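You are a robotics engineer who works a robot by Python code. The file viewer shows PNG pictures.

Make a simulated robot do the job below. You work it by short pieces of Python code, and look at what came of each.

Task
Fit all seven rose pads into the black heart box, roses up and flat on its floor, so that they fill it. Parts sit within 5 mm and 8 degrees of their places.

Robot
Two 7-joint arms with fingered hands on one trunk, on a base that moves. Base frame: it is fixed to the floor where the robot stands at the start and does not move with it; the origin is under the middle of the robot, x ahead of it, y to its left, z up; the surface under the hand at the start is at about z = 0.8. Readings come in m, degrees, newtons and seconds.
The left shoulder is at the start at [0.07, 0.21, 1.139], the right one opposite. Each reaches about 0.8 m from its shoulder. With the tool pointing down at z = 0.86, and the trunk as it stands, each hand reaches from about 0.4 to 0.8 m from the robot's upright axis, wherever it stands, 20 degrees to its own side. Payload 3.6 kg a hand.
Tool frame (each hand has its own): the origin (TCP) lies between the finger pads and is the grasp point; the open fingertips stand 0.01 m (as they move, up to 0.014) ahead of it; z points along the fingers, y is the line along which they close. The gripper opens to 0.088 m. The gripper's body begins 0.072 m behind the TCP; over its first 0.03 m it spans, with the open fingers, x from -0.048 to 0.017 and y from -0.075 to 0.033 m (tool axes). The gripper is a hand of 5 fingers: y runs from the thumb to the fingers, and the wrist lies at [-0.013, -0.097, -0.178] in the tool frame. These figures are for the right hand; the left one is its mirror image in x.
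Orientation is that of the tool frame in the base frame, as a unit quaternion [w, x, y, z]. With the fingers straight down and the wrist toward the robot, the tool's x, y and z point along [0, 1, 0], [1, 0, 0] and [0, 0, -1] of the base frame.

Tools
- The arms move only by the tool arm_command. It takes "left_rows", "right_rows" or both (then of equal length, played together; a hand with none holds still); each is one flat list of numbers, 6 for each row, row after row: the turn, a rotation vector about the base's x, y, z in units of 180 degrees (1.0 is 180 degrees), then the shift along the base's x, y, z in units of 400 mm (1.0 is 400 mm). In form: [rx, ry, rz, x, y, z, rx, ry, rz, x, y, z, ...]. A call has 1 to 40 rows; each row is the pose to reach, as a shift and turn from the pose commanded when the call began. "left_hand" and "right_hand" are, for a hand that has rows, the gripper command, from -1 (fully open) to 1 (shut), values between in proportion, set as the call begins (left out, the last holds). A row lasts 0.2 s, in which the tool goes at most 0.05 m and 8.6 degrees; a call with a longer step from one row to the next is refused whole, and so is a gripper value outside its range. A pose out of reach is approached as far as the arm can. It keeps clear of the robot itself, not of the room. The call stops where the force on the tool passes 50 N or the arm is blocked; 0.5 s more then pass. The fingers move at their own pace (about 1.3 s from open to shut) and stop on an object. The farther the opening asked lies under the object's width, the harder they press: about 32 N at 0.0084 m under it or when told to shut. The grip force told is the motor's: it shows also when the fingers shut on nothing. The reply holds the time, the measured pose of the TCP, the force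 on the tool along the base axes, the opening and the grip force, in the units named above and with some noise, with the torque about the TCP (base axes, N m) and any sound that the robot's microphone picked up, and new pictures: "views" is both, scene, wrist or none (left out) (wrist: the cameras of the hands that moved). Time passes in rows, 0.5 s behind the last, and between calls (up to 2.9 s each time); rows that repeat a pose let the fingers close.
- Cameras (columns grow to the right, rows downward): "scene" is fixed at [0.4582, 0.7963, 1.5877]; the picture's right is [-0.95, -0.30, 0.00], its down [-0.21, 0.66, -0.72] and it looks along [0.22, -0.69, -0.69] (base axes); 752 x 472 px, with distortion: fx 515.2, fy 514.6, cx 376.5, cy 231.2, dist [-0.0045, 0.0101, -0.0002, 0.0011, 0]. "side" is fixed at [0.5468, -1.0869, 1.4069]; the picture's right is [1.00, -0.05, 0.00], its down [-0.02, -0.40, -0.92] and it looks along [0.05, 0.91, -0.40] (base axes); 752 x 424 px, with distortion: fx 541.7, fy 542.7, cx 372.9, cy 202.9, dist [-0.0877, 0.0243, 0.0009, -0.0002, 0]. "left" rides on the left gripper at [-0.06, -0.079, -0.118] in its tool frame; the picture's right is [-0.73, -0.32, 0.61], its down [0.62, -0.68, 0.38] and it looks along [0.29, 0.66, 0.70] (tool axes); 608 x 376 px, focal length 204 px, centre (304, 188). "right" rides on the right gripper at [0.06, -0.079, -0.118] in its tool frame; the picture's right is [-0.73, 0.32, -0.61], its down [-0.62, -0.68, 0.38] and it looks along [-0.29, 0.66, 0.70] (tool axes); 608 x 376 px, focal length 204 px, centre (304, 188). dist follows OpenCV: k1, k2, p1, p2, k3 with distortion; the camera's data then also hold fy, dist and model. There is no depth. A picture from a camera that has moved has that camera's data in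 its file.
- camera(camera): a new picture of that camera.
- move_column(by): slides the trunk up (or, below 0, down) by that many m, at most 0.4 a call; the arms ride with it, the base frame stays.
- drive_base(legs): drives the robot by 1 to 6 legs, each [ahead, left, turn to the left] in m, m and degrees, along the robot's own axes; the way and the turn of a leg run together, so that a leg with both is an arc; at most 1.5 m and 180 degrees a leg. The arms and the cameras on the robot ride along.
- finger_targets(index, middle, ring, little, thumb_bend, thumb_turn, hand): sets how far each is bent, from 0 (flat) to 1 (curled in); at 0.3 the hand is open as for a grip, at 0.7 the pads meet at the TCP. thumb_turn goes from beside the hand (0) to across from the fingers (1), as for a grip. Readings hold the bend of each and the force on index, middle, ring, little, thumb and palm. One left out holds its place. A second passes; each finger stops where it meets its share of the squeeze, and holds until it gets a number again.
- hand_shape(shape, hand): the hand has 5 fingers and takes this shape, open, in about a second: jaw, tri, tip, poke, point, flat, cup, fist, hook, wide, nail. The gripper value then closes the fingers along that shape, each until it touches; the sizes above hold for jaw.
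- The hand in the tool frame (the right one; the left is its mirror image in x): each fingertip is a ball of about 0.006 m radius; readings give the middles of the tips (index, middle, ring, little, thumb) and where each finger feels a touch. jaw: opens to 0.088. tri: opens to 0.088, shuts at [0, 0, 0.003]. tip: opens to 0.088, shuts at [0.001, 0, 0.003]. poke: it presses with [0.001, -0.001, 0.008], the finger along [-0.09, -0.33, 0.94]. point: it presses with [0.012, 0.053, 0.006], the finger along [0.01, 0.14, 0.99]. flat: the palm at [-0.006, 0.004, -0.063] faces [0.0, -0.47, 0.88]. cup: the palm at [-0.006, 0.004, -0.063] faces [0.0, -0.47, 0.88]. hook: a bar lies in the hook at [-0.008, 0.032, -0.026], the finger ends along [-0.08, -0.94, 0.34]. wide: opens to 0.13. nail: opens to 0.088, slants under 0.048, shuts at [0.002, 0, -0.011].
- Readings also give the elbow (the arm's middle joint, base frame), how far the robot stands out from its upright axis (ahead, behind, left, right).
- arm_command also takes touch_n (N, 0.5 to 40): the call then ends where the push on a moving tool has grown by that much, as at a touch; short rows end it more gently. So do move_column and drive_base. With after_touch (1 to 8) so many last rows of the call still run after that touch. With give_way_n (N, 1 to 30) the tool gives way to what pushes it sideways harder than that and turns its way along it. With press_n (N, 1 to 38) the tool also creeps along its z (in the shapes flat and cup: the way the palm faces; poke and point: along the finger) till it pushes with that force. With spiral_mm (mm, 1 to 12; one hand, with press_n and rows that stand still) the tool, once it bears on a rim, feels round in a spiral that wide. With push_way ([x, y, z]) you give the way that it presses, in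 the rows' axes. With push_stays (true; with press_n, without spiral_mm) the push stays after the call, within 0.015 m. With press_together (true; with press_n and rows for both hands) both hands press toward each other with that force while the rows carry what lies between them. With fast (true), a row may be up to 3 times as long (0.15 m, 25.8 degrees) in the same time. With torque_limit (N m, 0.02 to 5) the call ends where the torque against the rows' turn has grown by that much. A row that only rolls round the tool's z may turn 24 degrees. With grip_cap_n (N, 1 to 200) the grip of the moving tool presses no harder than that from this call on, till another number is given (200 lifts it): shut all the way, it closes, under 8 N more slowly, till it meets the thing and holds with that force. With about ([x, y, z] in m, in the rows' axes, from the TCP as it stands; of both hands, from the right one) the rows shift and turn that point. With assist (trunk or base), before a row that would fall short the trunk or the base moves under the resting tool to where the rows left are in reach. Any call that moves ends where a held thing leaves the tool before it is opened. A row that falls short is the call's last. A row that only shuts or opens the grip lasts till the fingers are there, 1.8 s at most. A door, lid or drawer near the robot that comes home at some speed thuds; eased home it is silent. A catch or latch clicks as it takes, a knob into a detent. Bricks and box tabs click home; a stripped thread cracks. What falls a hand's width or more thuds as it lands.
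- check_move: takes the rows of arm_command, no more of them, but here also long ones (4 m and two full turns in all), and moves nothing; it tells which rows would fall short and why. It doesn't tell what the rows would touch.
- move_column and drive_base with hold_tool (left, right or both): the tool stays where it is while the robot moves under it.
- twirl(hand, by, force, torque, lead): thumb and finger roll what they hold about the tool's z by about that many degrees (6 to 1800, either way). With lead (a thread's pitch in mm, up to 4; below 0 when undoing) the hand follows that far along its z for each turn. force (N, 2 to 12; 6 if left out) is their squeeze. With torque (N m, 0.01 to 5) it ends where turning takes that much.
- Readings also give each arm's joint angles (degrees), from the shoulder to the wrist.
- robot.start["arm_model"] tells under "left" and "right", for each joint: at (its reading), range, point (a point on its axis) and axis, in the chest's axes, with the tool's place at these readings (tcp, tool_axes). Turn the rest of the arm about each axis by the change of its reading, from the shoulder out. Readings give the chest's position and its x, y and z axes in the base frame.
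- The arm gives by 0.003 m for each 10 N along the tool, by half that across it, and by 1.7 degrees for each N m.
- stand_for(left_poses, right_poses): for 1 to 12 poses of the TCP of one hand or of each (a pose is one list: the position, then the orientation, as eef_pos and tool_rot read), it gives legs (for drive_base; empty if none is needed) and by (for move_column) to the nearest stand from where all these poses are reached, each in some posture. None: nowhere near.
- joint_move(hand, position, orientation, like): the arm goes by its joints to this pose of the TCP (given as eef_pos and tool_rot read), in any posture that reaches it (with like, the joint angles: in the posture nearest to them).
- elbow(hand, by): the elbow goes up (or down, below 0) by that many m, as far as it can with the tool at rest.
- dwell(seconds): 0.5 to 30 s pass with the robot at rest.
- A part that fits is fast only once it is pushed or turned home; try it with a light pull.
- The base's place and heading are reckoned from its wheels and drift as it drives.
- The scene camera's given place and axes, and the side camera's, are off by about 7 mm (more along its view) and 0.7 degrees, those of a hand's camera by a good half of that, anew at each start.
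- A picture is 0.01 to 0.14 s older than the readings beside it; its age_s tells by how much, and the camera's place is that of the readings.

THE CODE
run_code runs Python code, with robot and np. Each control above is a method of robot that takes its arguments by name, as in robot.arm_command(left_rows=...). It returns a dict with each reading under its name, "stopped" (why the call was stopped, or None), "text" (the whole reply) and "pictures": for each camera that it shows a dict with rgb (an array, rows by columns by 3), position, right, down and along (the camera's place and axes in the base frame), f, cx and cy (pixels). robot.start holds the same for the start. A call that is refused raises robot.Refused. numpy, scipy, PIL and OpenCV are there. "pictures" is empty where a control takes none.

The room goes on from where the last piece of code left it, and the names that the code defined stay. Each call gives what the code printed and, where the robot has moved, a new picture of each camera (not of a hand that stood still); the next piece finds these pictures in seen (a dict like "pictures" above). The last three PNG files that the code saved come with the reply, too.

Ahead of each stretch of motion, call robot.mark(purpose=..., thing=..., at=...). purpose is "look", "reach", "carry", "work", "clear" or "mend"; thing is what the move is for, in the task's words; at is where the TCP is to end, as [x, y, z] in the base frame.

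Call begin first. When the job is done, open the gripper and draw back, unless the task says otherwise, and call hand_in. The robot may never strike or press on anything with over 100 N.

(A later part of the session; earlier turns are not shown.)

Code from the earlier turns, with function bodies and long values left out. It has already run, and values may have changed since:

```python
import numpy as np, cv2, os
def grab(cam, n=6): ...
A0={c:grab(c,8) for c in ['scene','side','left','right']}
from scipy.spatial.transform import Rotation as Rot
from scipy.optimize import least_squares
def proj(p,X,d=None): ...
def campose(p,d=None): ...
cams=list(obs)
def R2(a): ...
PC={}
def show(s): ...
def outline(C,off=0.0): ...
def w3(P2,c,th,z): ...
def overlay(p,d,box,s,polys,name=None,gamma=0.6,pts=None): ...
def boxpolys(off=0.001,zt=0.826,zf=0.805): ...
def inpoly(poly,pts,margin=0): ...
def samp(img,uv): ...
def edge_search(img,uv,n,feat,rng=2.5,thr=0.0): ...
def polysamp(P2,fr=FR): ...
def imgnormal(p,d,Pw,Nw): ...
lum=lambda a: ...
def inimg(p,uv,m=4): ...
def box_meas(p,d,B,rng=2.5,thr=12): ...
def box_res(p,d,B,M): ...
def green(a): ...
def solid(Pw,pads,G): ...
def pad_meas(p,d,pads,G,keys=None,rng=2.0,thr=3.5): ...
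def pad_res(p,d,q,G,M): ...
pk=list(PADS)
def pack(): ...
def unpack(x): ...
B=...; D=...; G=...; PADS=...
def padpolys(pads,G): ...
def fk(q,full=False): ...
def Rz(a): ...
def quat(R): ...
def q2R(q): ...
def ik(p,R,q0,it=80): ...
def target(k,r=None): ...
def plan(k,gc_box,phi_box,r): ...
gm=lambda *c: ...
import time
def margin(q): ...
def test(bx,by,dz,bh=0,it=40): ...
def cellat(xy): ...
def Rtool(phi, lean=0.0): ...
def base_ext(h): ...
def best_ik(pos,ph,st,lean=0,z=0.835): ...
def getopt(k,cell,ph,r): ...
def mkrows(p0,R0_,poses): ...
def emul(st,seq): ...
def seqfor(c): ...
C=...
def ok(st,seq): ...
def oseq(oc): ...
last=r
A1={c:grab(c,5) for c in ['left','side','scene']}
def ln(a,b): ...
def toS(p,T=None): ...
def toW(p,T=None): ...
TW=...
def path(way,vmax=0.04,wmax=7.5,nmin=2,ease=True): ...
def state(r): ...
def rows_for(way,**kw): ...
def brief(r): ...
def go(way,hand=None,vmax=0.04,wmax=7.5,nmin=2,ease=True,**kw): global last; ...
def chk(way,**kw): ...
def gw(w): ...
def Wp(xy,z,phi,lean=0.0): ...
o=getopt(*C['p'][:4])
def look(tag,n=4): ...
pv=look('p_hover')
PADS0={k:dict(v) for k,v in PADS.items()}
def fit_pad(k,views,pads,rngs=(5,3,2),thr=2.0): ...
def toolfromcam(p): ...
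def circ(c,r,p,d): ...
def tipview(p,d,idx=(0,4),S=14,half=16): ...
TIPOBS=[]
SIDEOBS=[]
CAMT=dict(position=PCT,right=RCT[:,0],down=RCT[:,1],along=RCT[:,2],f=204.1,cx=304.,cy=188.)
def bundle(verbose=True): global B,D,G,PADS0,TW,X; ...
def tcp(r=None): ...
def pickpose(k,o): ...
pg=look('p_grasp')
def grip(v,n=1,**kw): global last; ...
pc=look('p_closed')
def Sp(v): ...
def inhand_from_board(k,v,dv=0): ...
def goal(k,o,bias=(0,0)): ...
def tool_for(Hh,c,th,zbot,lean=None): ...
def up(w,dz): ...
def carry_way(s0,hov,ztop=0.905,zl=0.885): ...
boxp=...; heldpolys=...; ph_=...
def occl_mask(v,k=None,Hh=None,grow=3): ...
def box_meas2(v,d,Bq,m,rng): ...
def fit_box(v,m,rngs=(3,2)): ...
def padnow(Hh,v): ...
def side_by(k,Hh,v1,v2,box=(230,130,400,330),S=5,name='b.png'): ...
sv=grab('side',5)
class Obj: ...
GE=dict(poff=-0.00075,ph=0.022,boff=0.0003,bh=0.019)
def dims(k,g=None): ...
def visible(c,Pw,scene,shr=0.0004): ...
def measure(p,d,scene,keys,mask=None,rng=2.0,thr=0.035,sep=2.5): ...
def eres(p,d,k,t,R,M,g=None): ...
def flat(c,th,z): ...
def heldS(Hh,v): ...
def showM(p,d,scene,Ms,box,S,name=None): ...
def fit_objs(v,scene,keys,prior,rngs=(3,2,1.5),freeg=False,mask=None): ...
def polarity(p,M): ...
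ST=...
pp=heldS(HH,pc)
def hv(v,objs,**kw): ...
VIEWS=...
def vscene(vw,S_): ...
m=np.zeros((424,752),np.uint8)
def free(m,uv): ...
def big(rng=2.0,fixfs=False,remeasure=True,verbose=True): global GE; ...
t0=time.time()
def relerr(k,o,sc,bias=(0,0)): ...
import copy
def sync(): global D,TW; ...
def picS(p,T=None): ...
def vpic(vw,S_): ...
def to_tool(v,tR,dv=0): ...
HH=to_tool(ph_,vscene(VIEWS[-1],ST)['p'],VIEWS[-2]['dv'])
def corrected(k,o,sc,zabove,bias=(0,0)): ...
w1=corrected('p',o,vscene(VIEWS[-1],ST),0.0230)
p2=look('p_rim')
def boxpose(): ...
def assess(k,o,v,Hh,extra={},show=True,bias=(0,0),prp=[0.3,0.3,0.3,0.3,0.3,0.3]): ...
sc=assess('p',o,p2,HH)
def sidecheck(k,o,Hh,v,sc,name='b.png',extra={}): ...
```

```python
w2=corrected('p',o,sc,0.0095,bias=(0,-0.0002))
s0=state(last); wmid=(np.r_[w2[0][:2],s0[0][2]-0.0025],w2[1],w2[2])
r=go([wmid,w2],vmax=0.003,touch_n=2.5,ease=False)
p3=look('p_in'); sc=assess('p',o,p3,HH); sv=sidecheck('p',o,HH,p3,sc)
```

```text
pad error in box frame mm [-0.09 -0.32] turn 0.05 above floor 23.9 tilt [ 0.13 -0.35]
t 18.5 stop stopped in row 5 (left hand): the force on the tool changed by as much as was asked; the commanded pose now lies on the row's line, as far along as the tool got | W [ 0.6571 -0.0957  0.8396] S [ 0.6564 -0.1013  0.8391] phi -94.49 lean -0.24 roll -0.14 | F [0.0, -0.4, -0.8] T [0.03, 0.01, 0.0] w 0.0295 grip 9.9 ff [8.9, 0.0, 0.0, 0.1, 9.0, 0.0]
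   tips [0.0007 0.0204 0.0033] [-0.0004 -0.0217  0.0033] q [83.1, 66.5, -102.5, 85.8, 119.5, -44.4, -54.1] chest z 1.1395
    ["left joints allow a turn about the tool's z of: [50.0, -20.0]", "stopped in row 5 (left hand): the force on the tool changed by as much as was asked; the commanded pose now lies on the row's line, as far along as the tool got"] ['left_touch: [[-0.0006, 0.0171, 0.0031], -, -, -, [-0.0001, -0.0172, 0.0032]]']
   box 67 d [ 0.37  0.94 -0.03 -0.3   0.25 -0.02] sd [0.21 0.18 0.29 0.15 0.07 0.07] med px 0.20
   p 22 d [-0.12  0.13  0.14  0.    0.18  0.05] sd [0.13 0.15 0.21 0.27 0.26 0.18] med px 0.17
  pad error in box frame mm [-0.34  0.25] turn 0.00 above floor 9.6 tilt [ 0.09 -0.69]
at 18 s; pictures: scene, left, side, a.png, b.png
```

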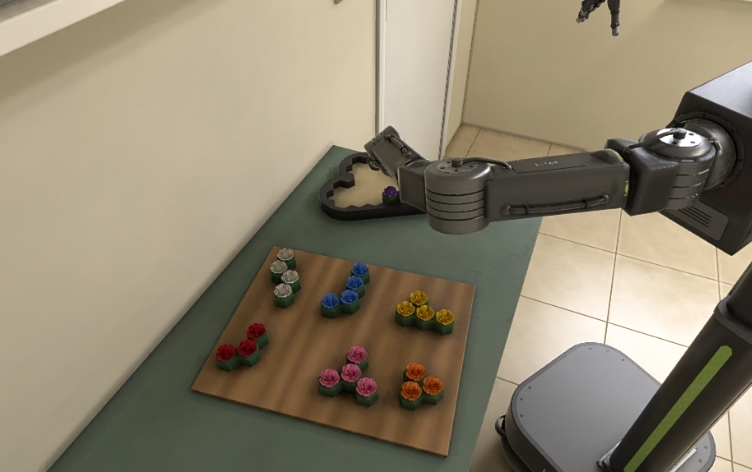

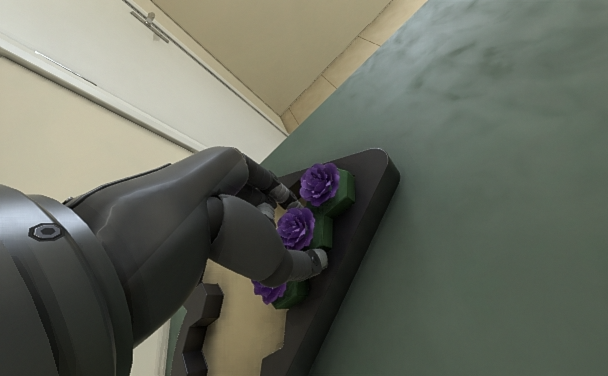

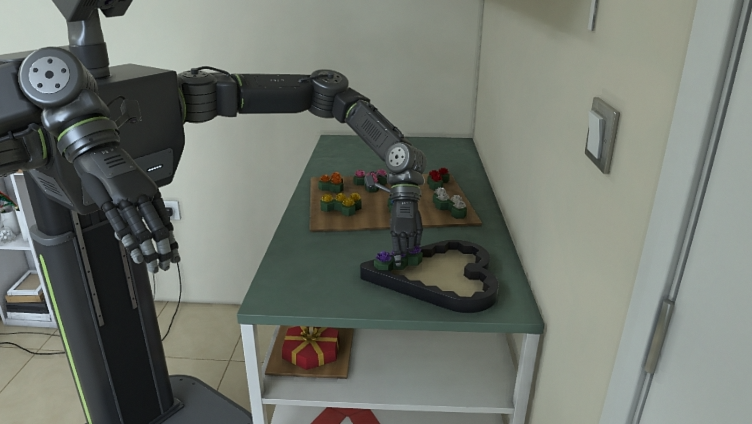

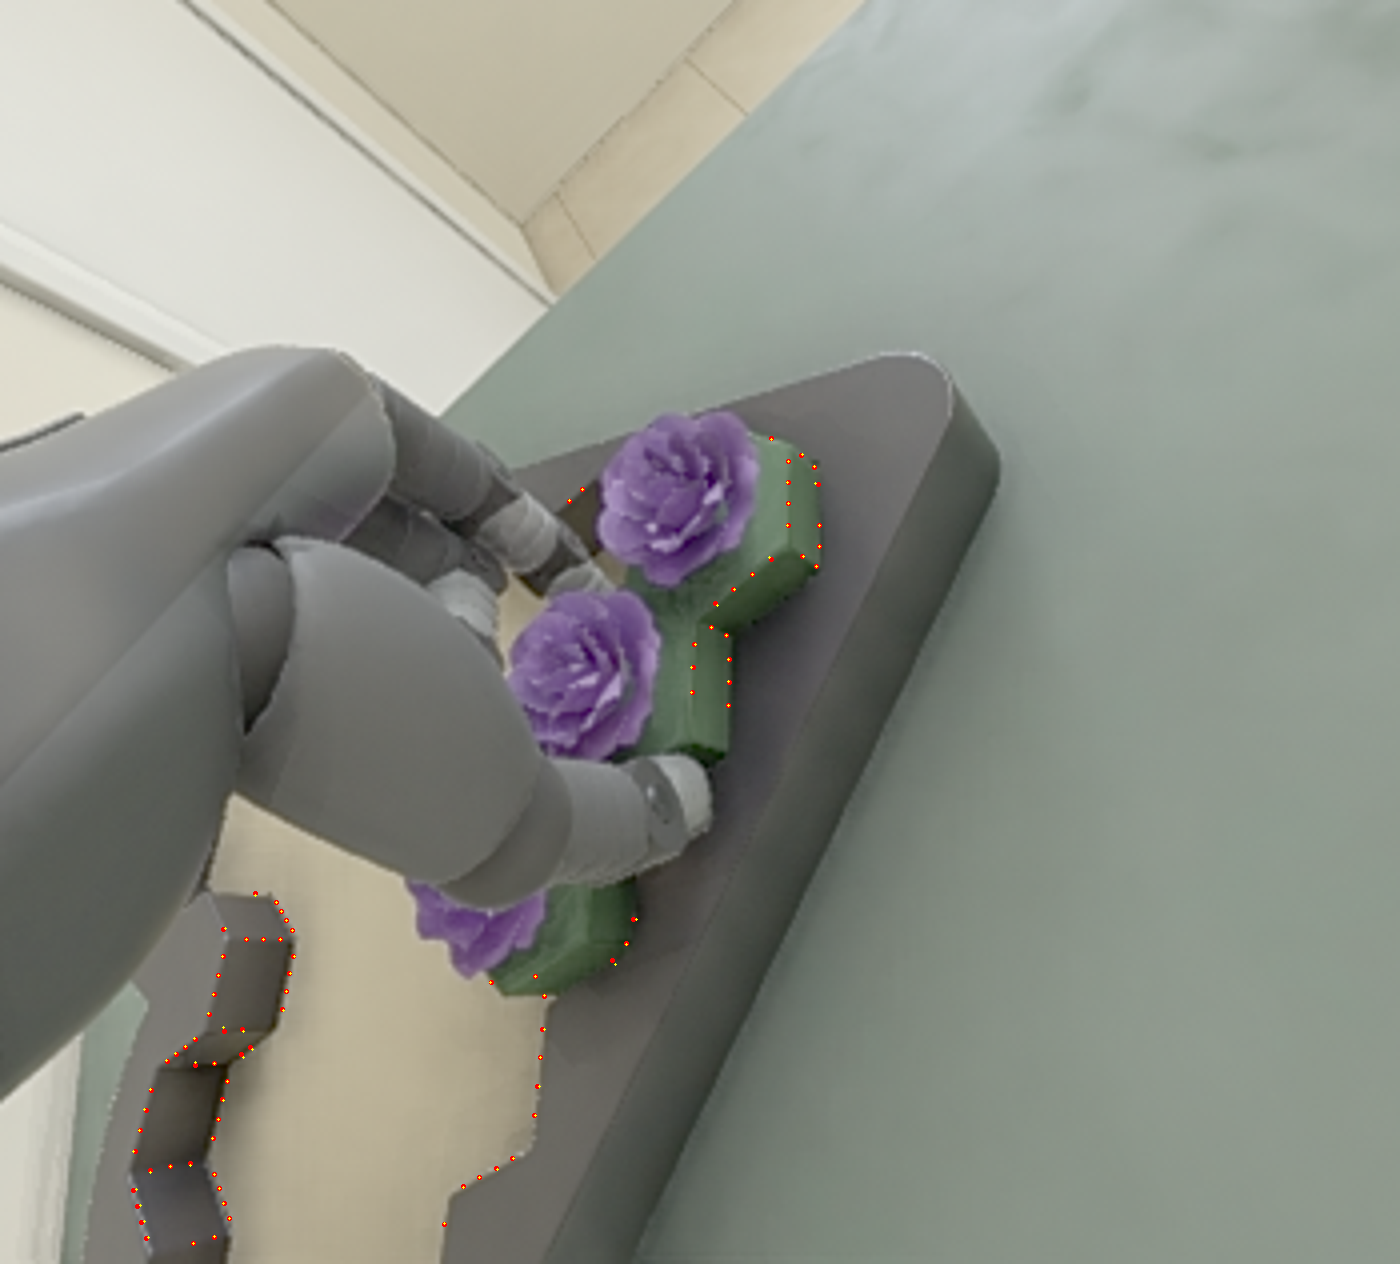

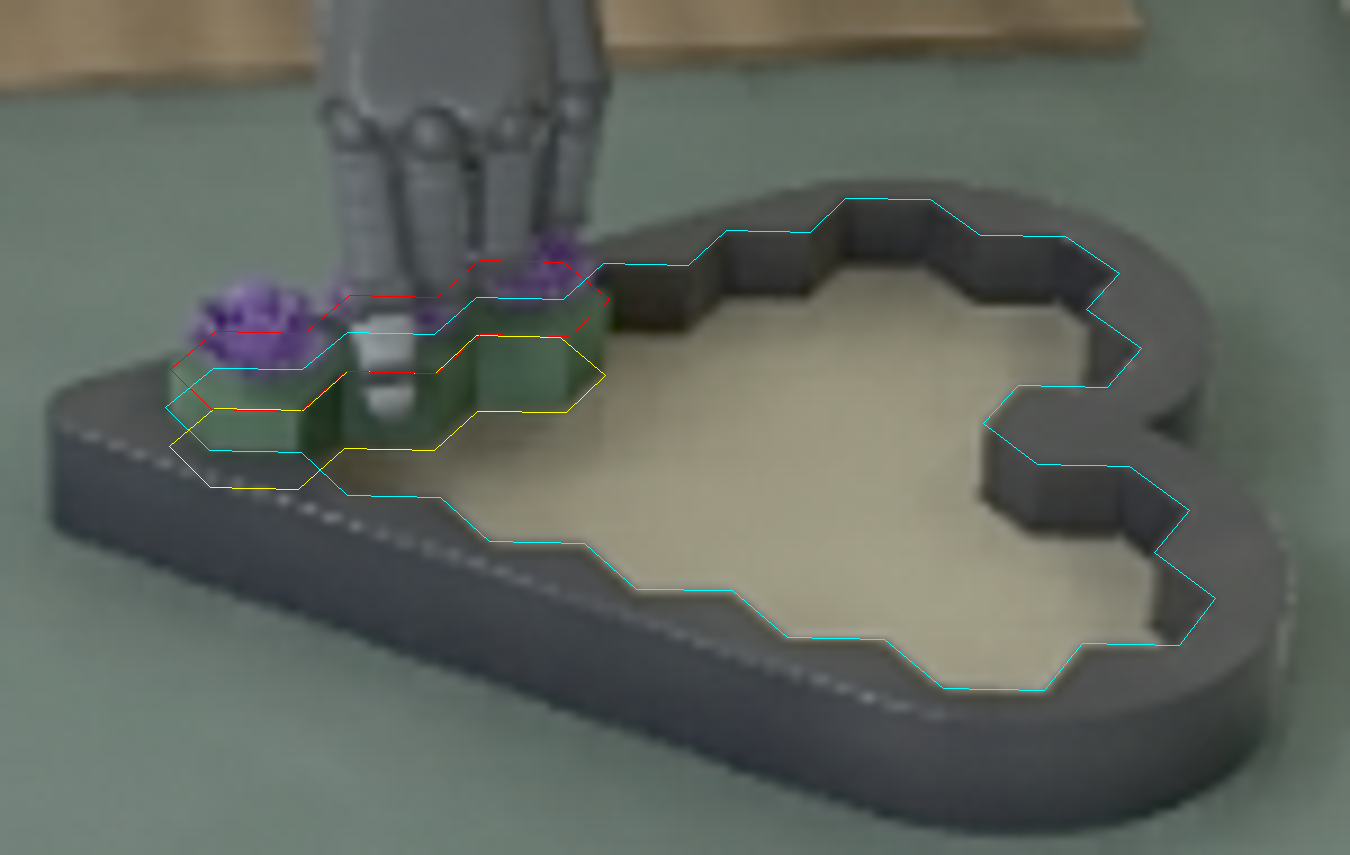

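```python
robot.mark(purpose='clear',thing='purple rose pad',at=[float(x) for x in state(last)[0]])
r=grip(gw(0.046))
p4=look('p_rel')
INBOX={}
def inbox_scene(): return {k:flat(B['c']+R2(B['th'])@q['c'],B['th']+q['th'],B['zf']) for k,q in INBOX.items()}
def seated(k,o,v,name='a.png'):
    c,th=goal(k,o); scn={'box':boxpose(),k:flat(c,th,B['zf'])}; scn.update({a:b for a,b in inbox_scene().items() if a!=k})
    s1,M1=fit_objs(v,scn,['box',k],{'box':[1.5,1.5,0.7,0.08,0.08,0.15],k:[2,2,1.5,1,1,1.5]},rngs=(3,2,1.5))
    e,a,z=relerr(k,o,s1); INBOX[k]=dict(c=target(k)[0]+e,th=o['r']+a)
    showM(picS(v),D['left'],s1,M1,(150,60,500,376),4,name); return s1
def sideseat(name='b.png',cam='side'):
    sv=grab(cam,5); pol=[]
    for k,(t,R) in inbox_scene().items():
        O=outline(PC[k]['L'],G['off']); pol+=[(np.c_[O,np.full(len(O),z)]@R.T+t,col) for z,col in ((0,'yellow'),(G['h'],'red'))]
    overlay(sv,D[cam],(355,220,505,315) if cam=='side' else (310,135,450,230),9,pol+boxp()[:1],name); return sv
s1=seated('p',o,p4); sv=sideseat()
```

```text
t 20.7 stop None | W [ 0.6573 -0.0965  0.8388] S [ 0.6565 -0.1021  0.8383] phi -94.51 lean -0.23 roll -0.07 | F [-0.6, 0.2, 0.5] T [0.0, -0.03, 0.0] w 0.0455 grip 0.0 ff [0.0, 0.0, 0.1, 0.0, 0.8, 0.0]
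   tips [-0.0004  0.0279  0.0043] [ 0.0004 -0.0292  0.0032] q [82.9, 66.5, -102.4, 85.6, 119.7, -44.5, -54.4] chest z 1.1395
    ["left joints allow a turn about the tool's z of: [50.0, -20.0]"] ['left_touch: [-, -, -, -, [-0.0029, -0.0341, 0.0107]]']
   box 71 d [-0.18  0.22 -0.68 -0.12  0.19 -0.07] sd [0.2  0.16 0.3  0.13 0.07 0.05] med px 0.20
   p 18 d [ 0.86 -0.75 -0.63  0.23  0.72 -0.2 ] sd [0.28 0.41 0.46 0.96 0.63 0.39] med px 0.22
  pad error in box frame mm [ 1.1  -0.84] turn -0.12 above floor 0.2 tilt [ 0.56 -0.3 ]
at 21 s; pictures: scene, left, side, a.png, b.png
```

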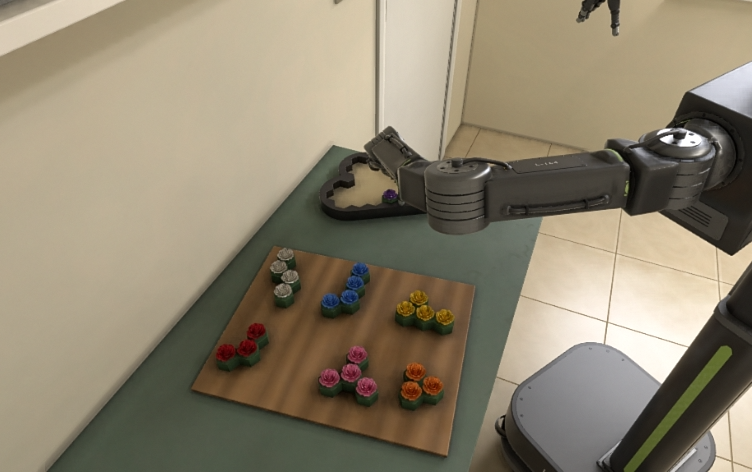

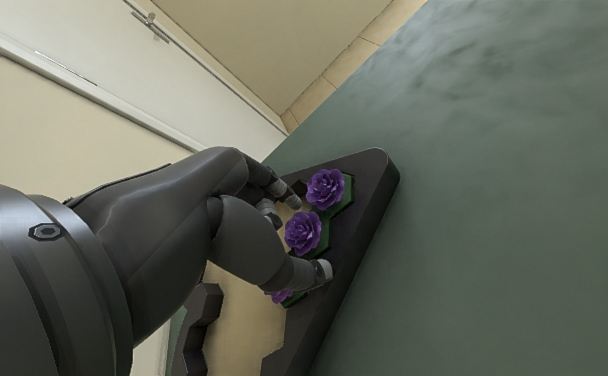

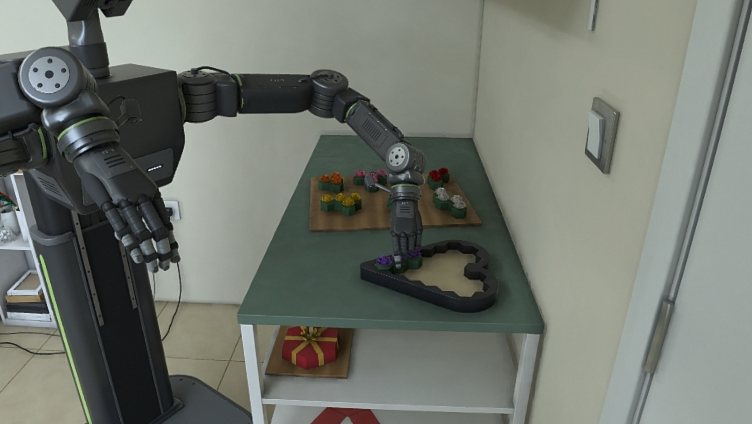

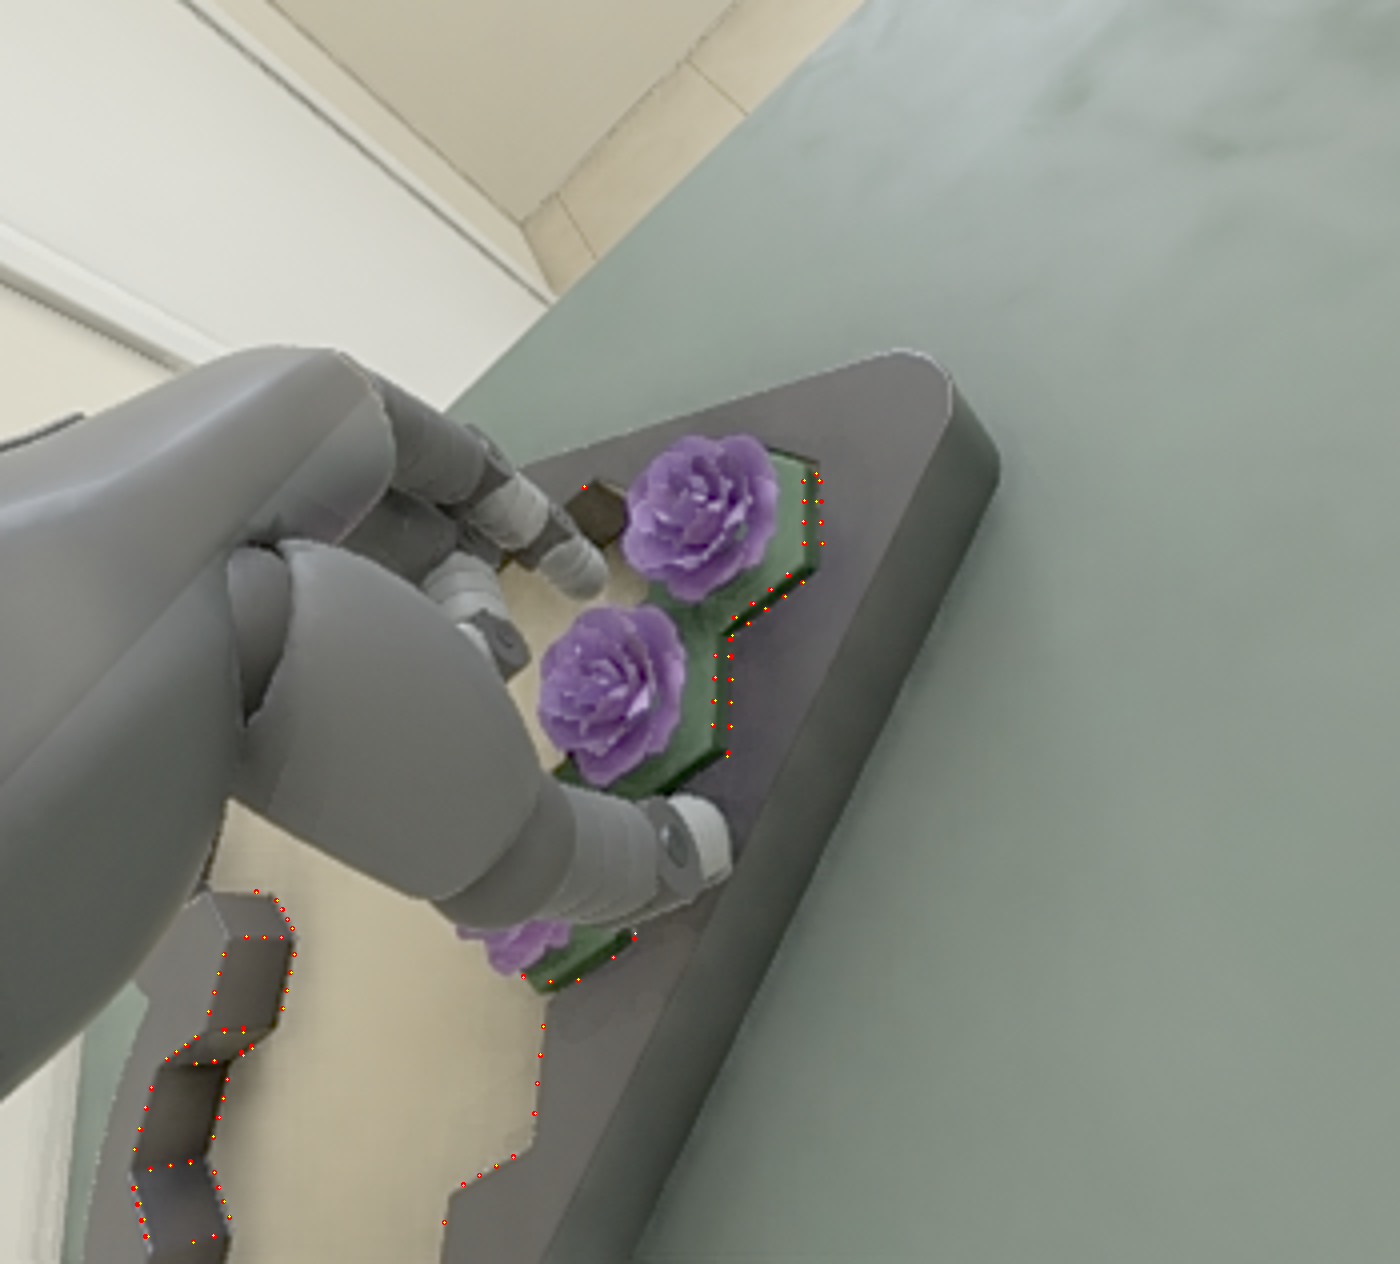

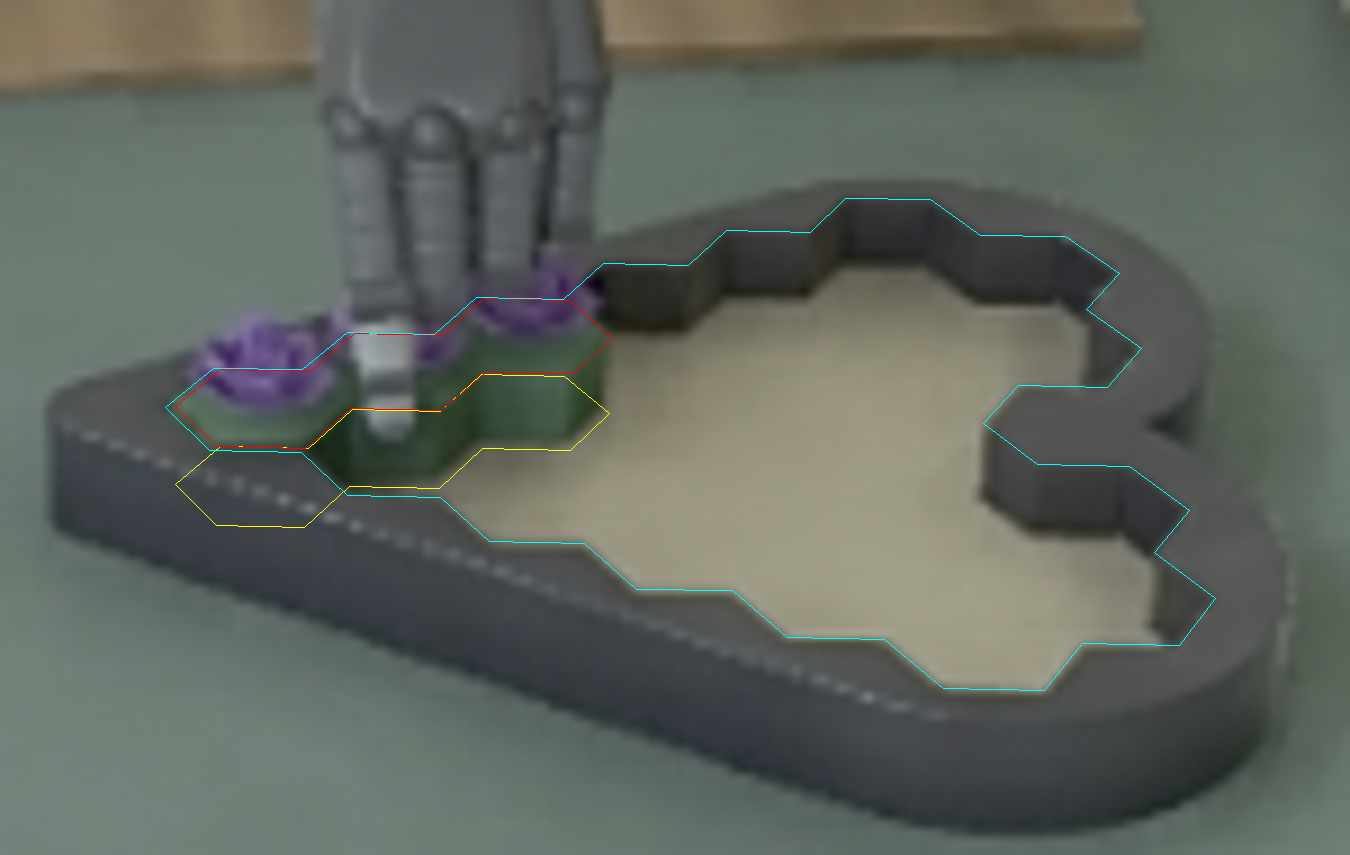

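```python
def ZGf(): return G['zb']+0.017+0.0033
def reach_way(s0,hov,ztop=0.90):
    def mid(f,z): return (np.r_[s0[0][:2]*(1-f)+hov[0][:2]*f,z],s0[1]*(1-f)+hov[1]*f,s0[2]*(1-f)+hov[2]*f)
    return [mid(0,max(s0[0][2]+0.02,0.862)),mid(0.04,0.882),mid(0.2,ztop),mid(0.75,ztop),hov]
def grasp_pose(k,o,le,dz=0.0):
    xy,ph=pickpose(k,o); R=Rtool(ph,le); p=np.r_[xy,G['zb']+0.017+dz]-R@np.array([0,-0.0003,0.0033])
    return (toW(p),ph-TW[3],le)
def board_scene(keys): return {k:flat(PADS[k]['c'],PADS[k]['th'],G['zb']) for k in keys}
def locate(k,v,keys,name='a.png'):
    scn=board_scene(keys); s1,M1=fit_objs(v,scn,[k],{k:[4,4,0.4,0.05,0.05,3]},rngs=(4,3,2,1.5))
    t,R=s1[k]; old=PADS[k]; PADS[k]=dict(c=t[:2].copy(),th=np.degrees(np.arctan2(R[1,0],R[0,0])))
    print('  located',k,PADS[k],'shift mm',((PADS[k]['c']-old['c'])*1000).round(1))
    overlay(picS(v),D['left'],(150,0,608,376),3,padpolys({a:PADS[a] for a in keys},G),name); return s1
left_on_board=list('bykwro')
k='b'; o=getopt(*C[k][:4]); le=0
gp=grasp_pose(k,o,le); way=reach_way(state(last),up(gp,0.045))
if chk(way):
    robot.mark(purpose='reach',thing='blue rose pad',at=[float(x) for x in gp[0]])
    r=go(way,hand=gw(0.050))
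    v1=look('b_hover'); locate(k,v1,left_on_board)
def fit_fixed(keys,cams_=('side','scene'),pics=None,masks={},freez=False):
    """box and seated pads from the fixed cameras"""
    pics=pics or {c:grab(c,8) for c in cams_}; x=np.r_[B['c']*1000,B['th'],np.concatenate([np.r_[INBOX[k]['c']*1000,INBOX[k]['th'],0,0,0] for k in keys])]; x0=x.copy()
    def sc(x):
        s={'box':flat(x[:2]/1000,x[2],B['zf'])}; s.update({a:b for a,b in inbox_scene().items() if a not in keys})
        for i,k in enumerate(keys):
            e=x[3+6*i:9+6*i]; t,R=flat(x[:2]/1000+R2(x[2])@e[:2]/1000,x[2]+e[2],B['zf']+e[3]/1000); s[k]=(t,Rot.from_rotvec(np.radians([e[4],e[5],0])).as_matrix()@R)
        return s
    for rng in (1.5,1.2):
        Ms={c:measure(pics[c],D[c],sc(x),['box']+list(keys),masks.get(c),rng,sep=2.0) for c in pics}; po={c:{k:polarity(pics[c],M) for k,M in Ms[c].items()} for c in pics}
        def f(x):
            s=sc(x); r=[(eres(pics[c],D[c],k,*s[k],M)+ST['pol'][c]*po[c][k]*np.clip(M[:,5]/0.2,0.4,1))/0.2 for c in pics for k,M in Ms[c].items() if len(M)]
            return np.concatenate(r+[(x-x0)[3:]/np.tile([2,2,2]+([2,2,2] if freez else [0.05,0.02,0.02]),len(keys))])
        s=least_squares(f,x,loss='cauchy',f_scale=1.5); x=s.x
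    print('  box shift',(x[:3]-x0[:3]).round(2))
    out={}
    for i,k in enumerate(keys):
        e=x[3+6*i:9+6*i]; out[k]=dict(c=e[:2]/1000,th=e[2]); print('  ',k,'error mm',(e[:2]-target(k)[0]*1000).round(2),'turn %.2f'%(e[2]-ROT[k]),'z,tilt',e[3:].round(1),{c:len(Ms[c][k]) for c in pics})
    return out,x[:3],pics
ROT={k:C[k][3] for k in 'pbykwro'}
out,bx,pics=fit_fixed(['p']); INBOX.update(out); sv=sideseat()
```

```text
12 every row is in reach
t 23.6 stop None | W [0.6765 0.2306 0.875 ] S [0.6795 0.2248 0.8746] phi -27.03 lean -0.25 roll 0.21 | F [0.5, -0.2, 0.5] T [0.02, -0.01, -0.03] w 0.0486 grip 0.1 ff [0.0, 0.0, 0.0, 0.0, 0.0, 0.0]
   tips [0.0012 0.0302 0.0028] [-0.0002 -0.0317  0.0026] q [88.0, 112.4, -104.2, 100.2, 89.5, -36.9, -2.2] chest z 1.1379
    ["left joints allow a turn about the tool's z of: [70.0, -70.0]"] []
   b 59 d [-0.18  1.47  0.21 -0.02 -0.01 -0.01] sd [0.13 0.07 0.28 0.06 0.05 0.11] med px 0.18
  located b {'c': array([0.6881, 0.2026]), 'th': np.float64(2.511991240583511)} shift mm [-0.2  1.5]
  box shift [-0.03 -0.07  0.02]
   p error mm [0.84 1.54] turn 0.39 z,tilt [-0. -0.  0.] {'side': 44, 'scene': 4}
at 24 s; pictures: scene, left, side, a.png, b.png
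```

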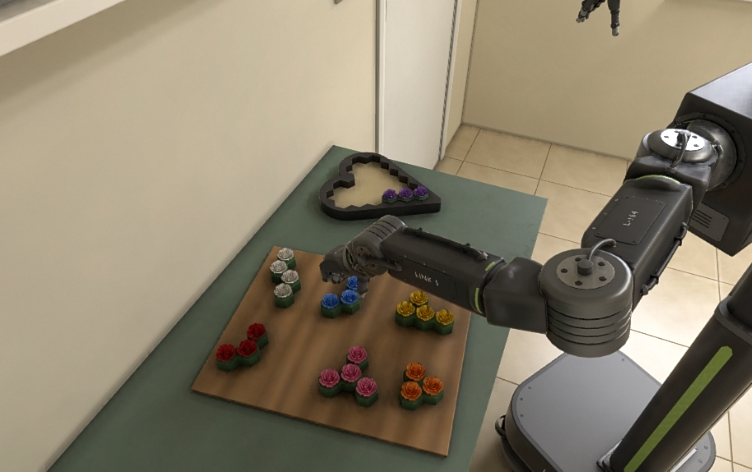

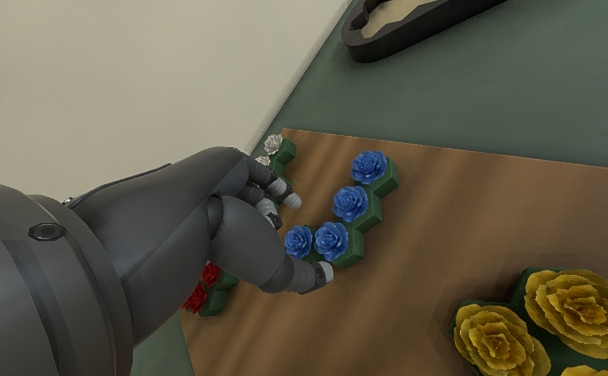

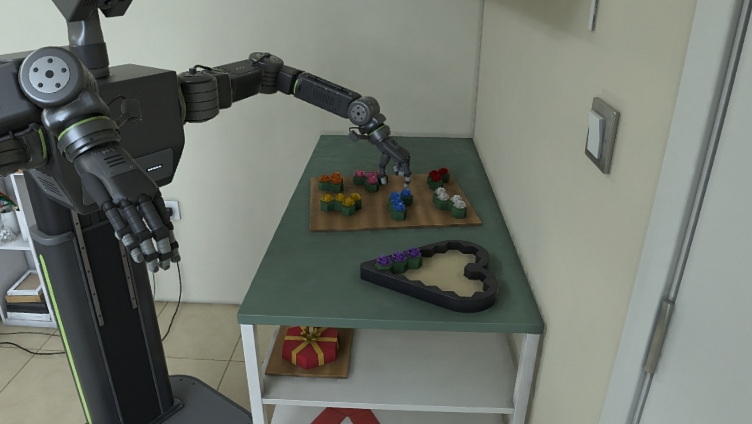

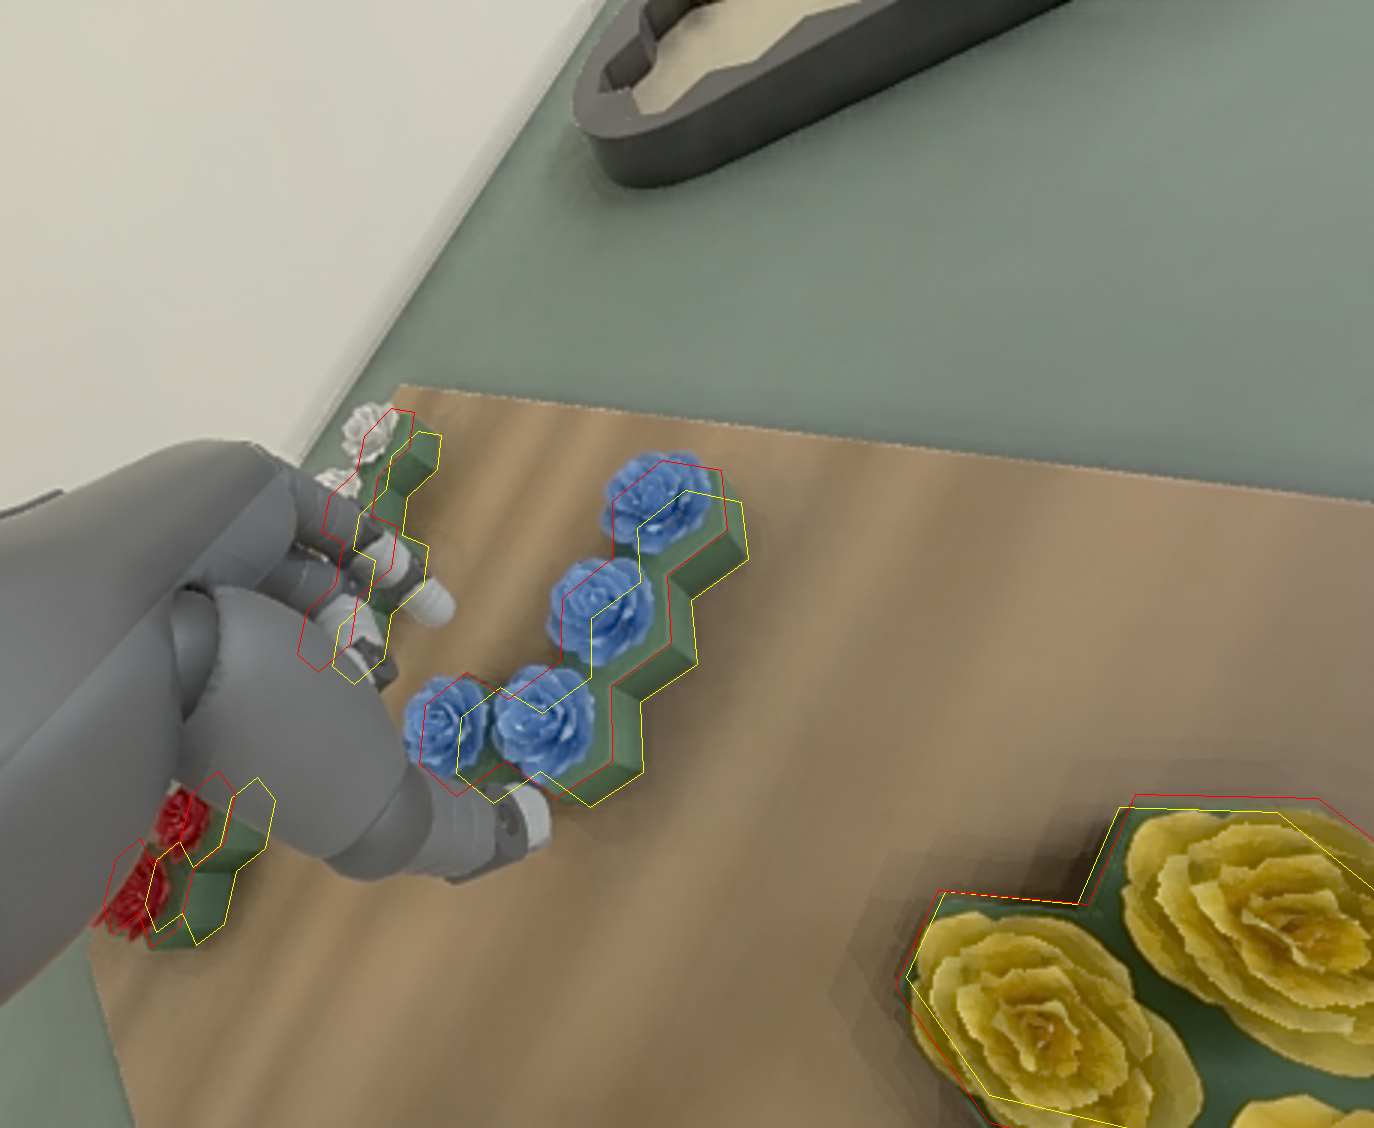

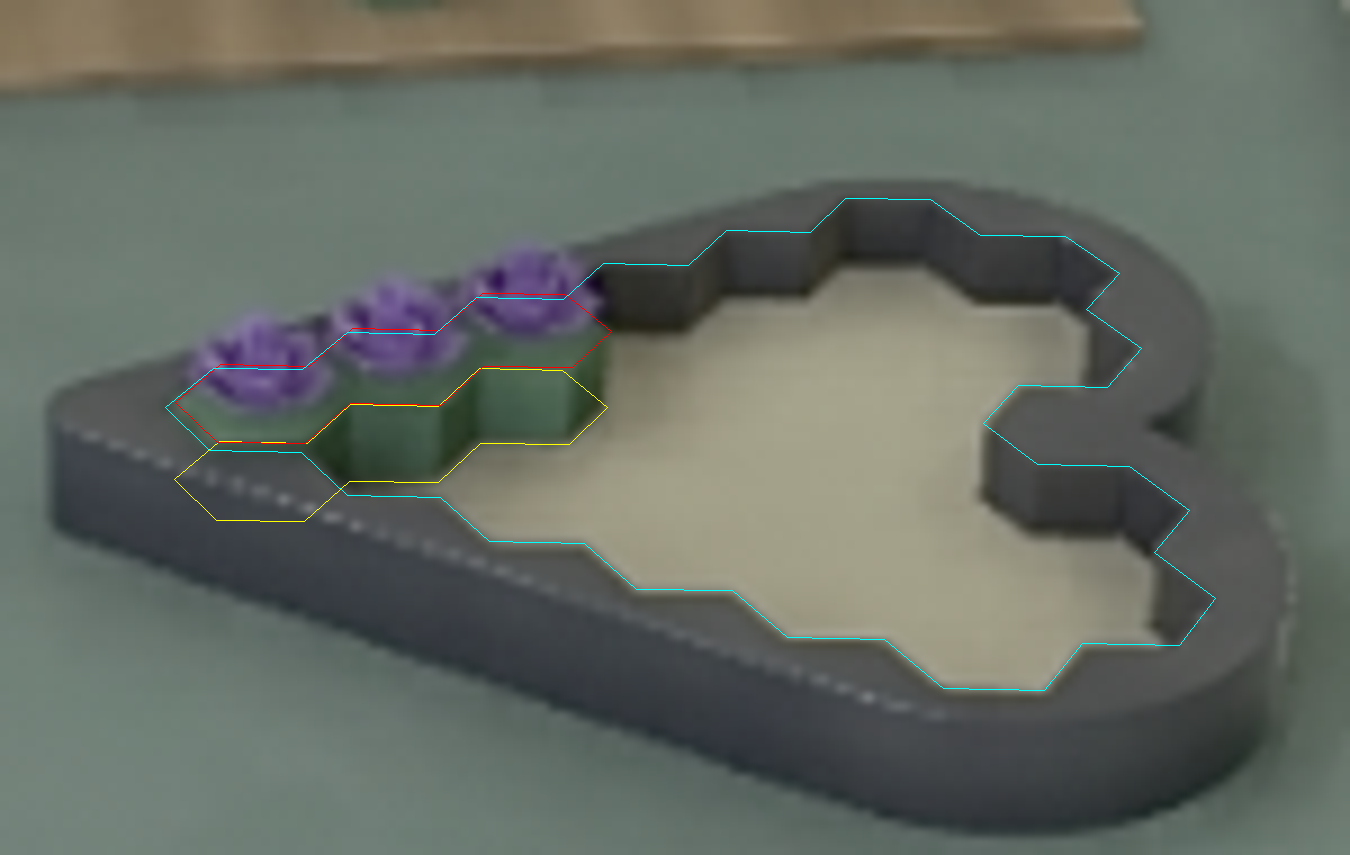

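```python
def gripoffset(k,o,Hh): return Hh['t']+Hh['R']@np.r_[o['gl'],0]
def take(k,o,le,cap=12,dz=0.0):
    gp=grasp_pose(k,o,le,dz)
    go([up(gp,0.022),gp],vmax=0.014)
    v2=look(k+'_grasp'); s1=locate(k,v2,left_on_board); Hh=to_tool(v2,s1[k]); off=Rot.from_euler('y',le,degrees=True).as_matrix()@gripoffset(k,o,Hh); print('  grip point, level axes',off)
    if np.abs(off[:2]-[0.0033*np.sin(np.radians(le)),0]).max()>0.004 or last['stopped']: print('NOT CENTRED'); return None,None
    grip(1.0,grip_cap_n=cap)
    v3=look(k+'_closed'); s1=locate(k,v3,left_on_board); Hh=to_tool(v3,s1[k]); print('  grip point in tool',gripoffset(k,o,Hh))
    overlay(picS(v3),D['left'],(200,80,450,360),5,heldpolys(k,Hh,v3),'a.png')
    return Hh,v3
HH,vc=take(k,o,le,cap=14)
```

```text
t 25.1 stop None | W [0.6769 0.229  0.8286] S [0.6799 0.2231 0.8281] phi -26.46 lean 0.14 roll -0.20 | F [-0.9, 0.4, -0.2] T [0.03, -0.04, 0.0] w 0.0486 grip 0.1 ff [0.0, 0.0, 0.0, 0.0, 0.0, 0.0]
   tips [0.0012 0.0302 0.0028] [-0.0002 -0.0317  0.0026] q [88.6, 109.1, -113.2, 97.2, 87.2, -28.8, -0.1] chest z 1.1401
    ["left joints allow a turn about the tool's z of: [0.0, 0.0]"] []
   b 54 d [ 0.39 -2.07 -0.39 -0.   -0.03 -0.36] sd [0.16 0.07 0.22 0.05 0.06 0.14] med px 0.19
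  located b {'c': array([0.6885, 0.2005]), 'th': np.float64(2.1473822948818313)} shift mm [ 0.4 -2.1]
  grip point, level axes [-0.0004  0.0003  0.02  ]
t 26.5 stop None | W [0.6767 0.229  0.8285] S [0.6796 0.2232 0.828 ] phi -26.45 lean 0.17 roll -0.22 | F [-1.0, -0.5, 1.5] T [-0.03, -0.01, 0.02] w 0.0314 grip 13.6 ff [11.1, 0.0, 0.0, 0.1, 11.0, 0.1]
   tips [-0.0008  0.021   0.0031] [-0.0006 -0.0222  0.0017] q [88.6, 109.1, -113.2, 97.3, 87.1, -28.8, -0.1] chest z 1.14
    ["left joints allow a turn about the tool's z of: [0.0, 0.0]"] ['left_touch: [[-0.0008, 0.0169, 0.0033], -, -, -, [-0.0002, -0.0183, 0.0022]]']
   b 44 d [-1.07  0.13 -0.26 -0.   -0.02  0.23] sd [0.19 0.08 0.27 0.05 0.05 0.13] med px 0.14
  located b {'c': array([0.6874, 0.2007]), 'th': np.float64(2.378196591776718)} shift mm [-1.1  0.1]
  grip point in tool [-0.0008 -0.0006  0.0198]
at 27 s; pictures: scene, left, side, a.png
```

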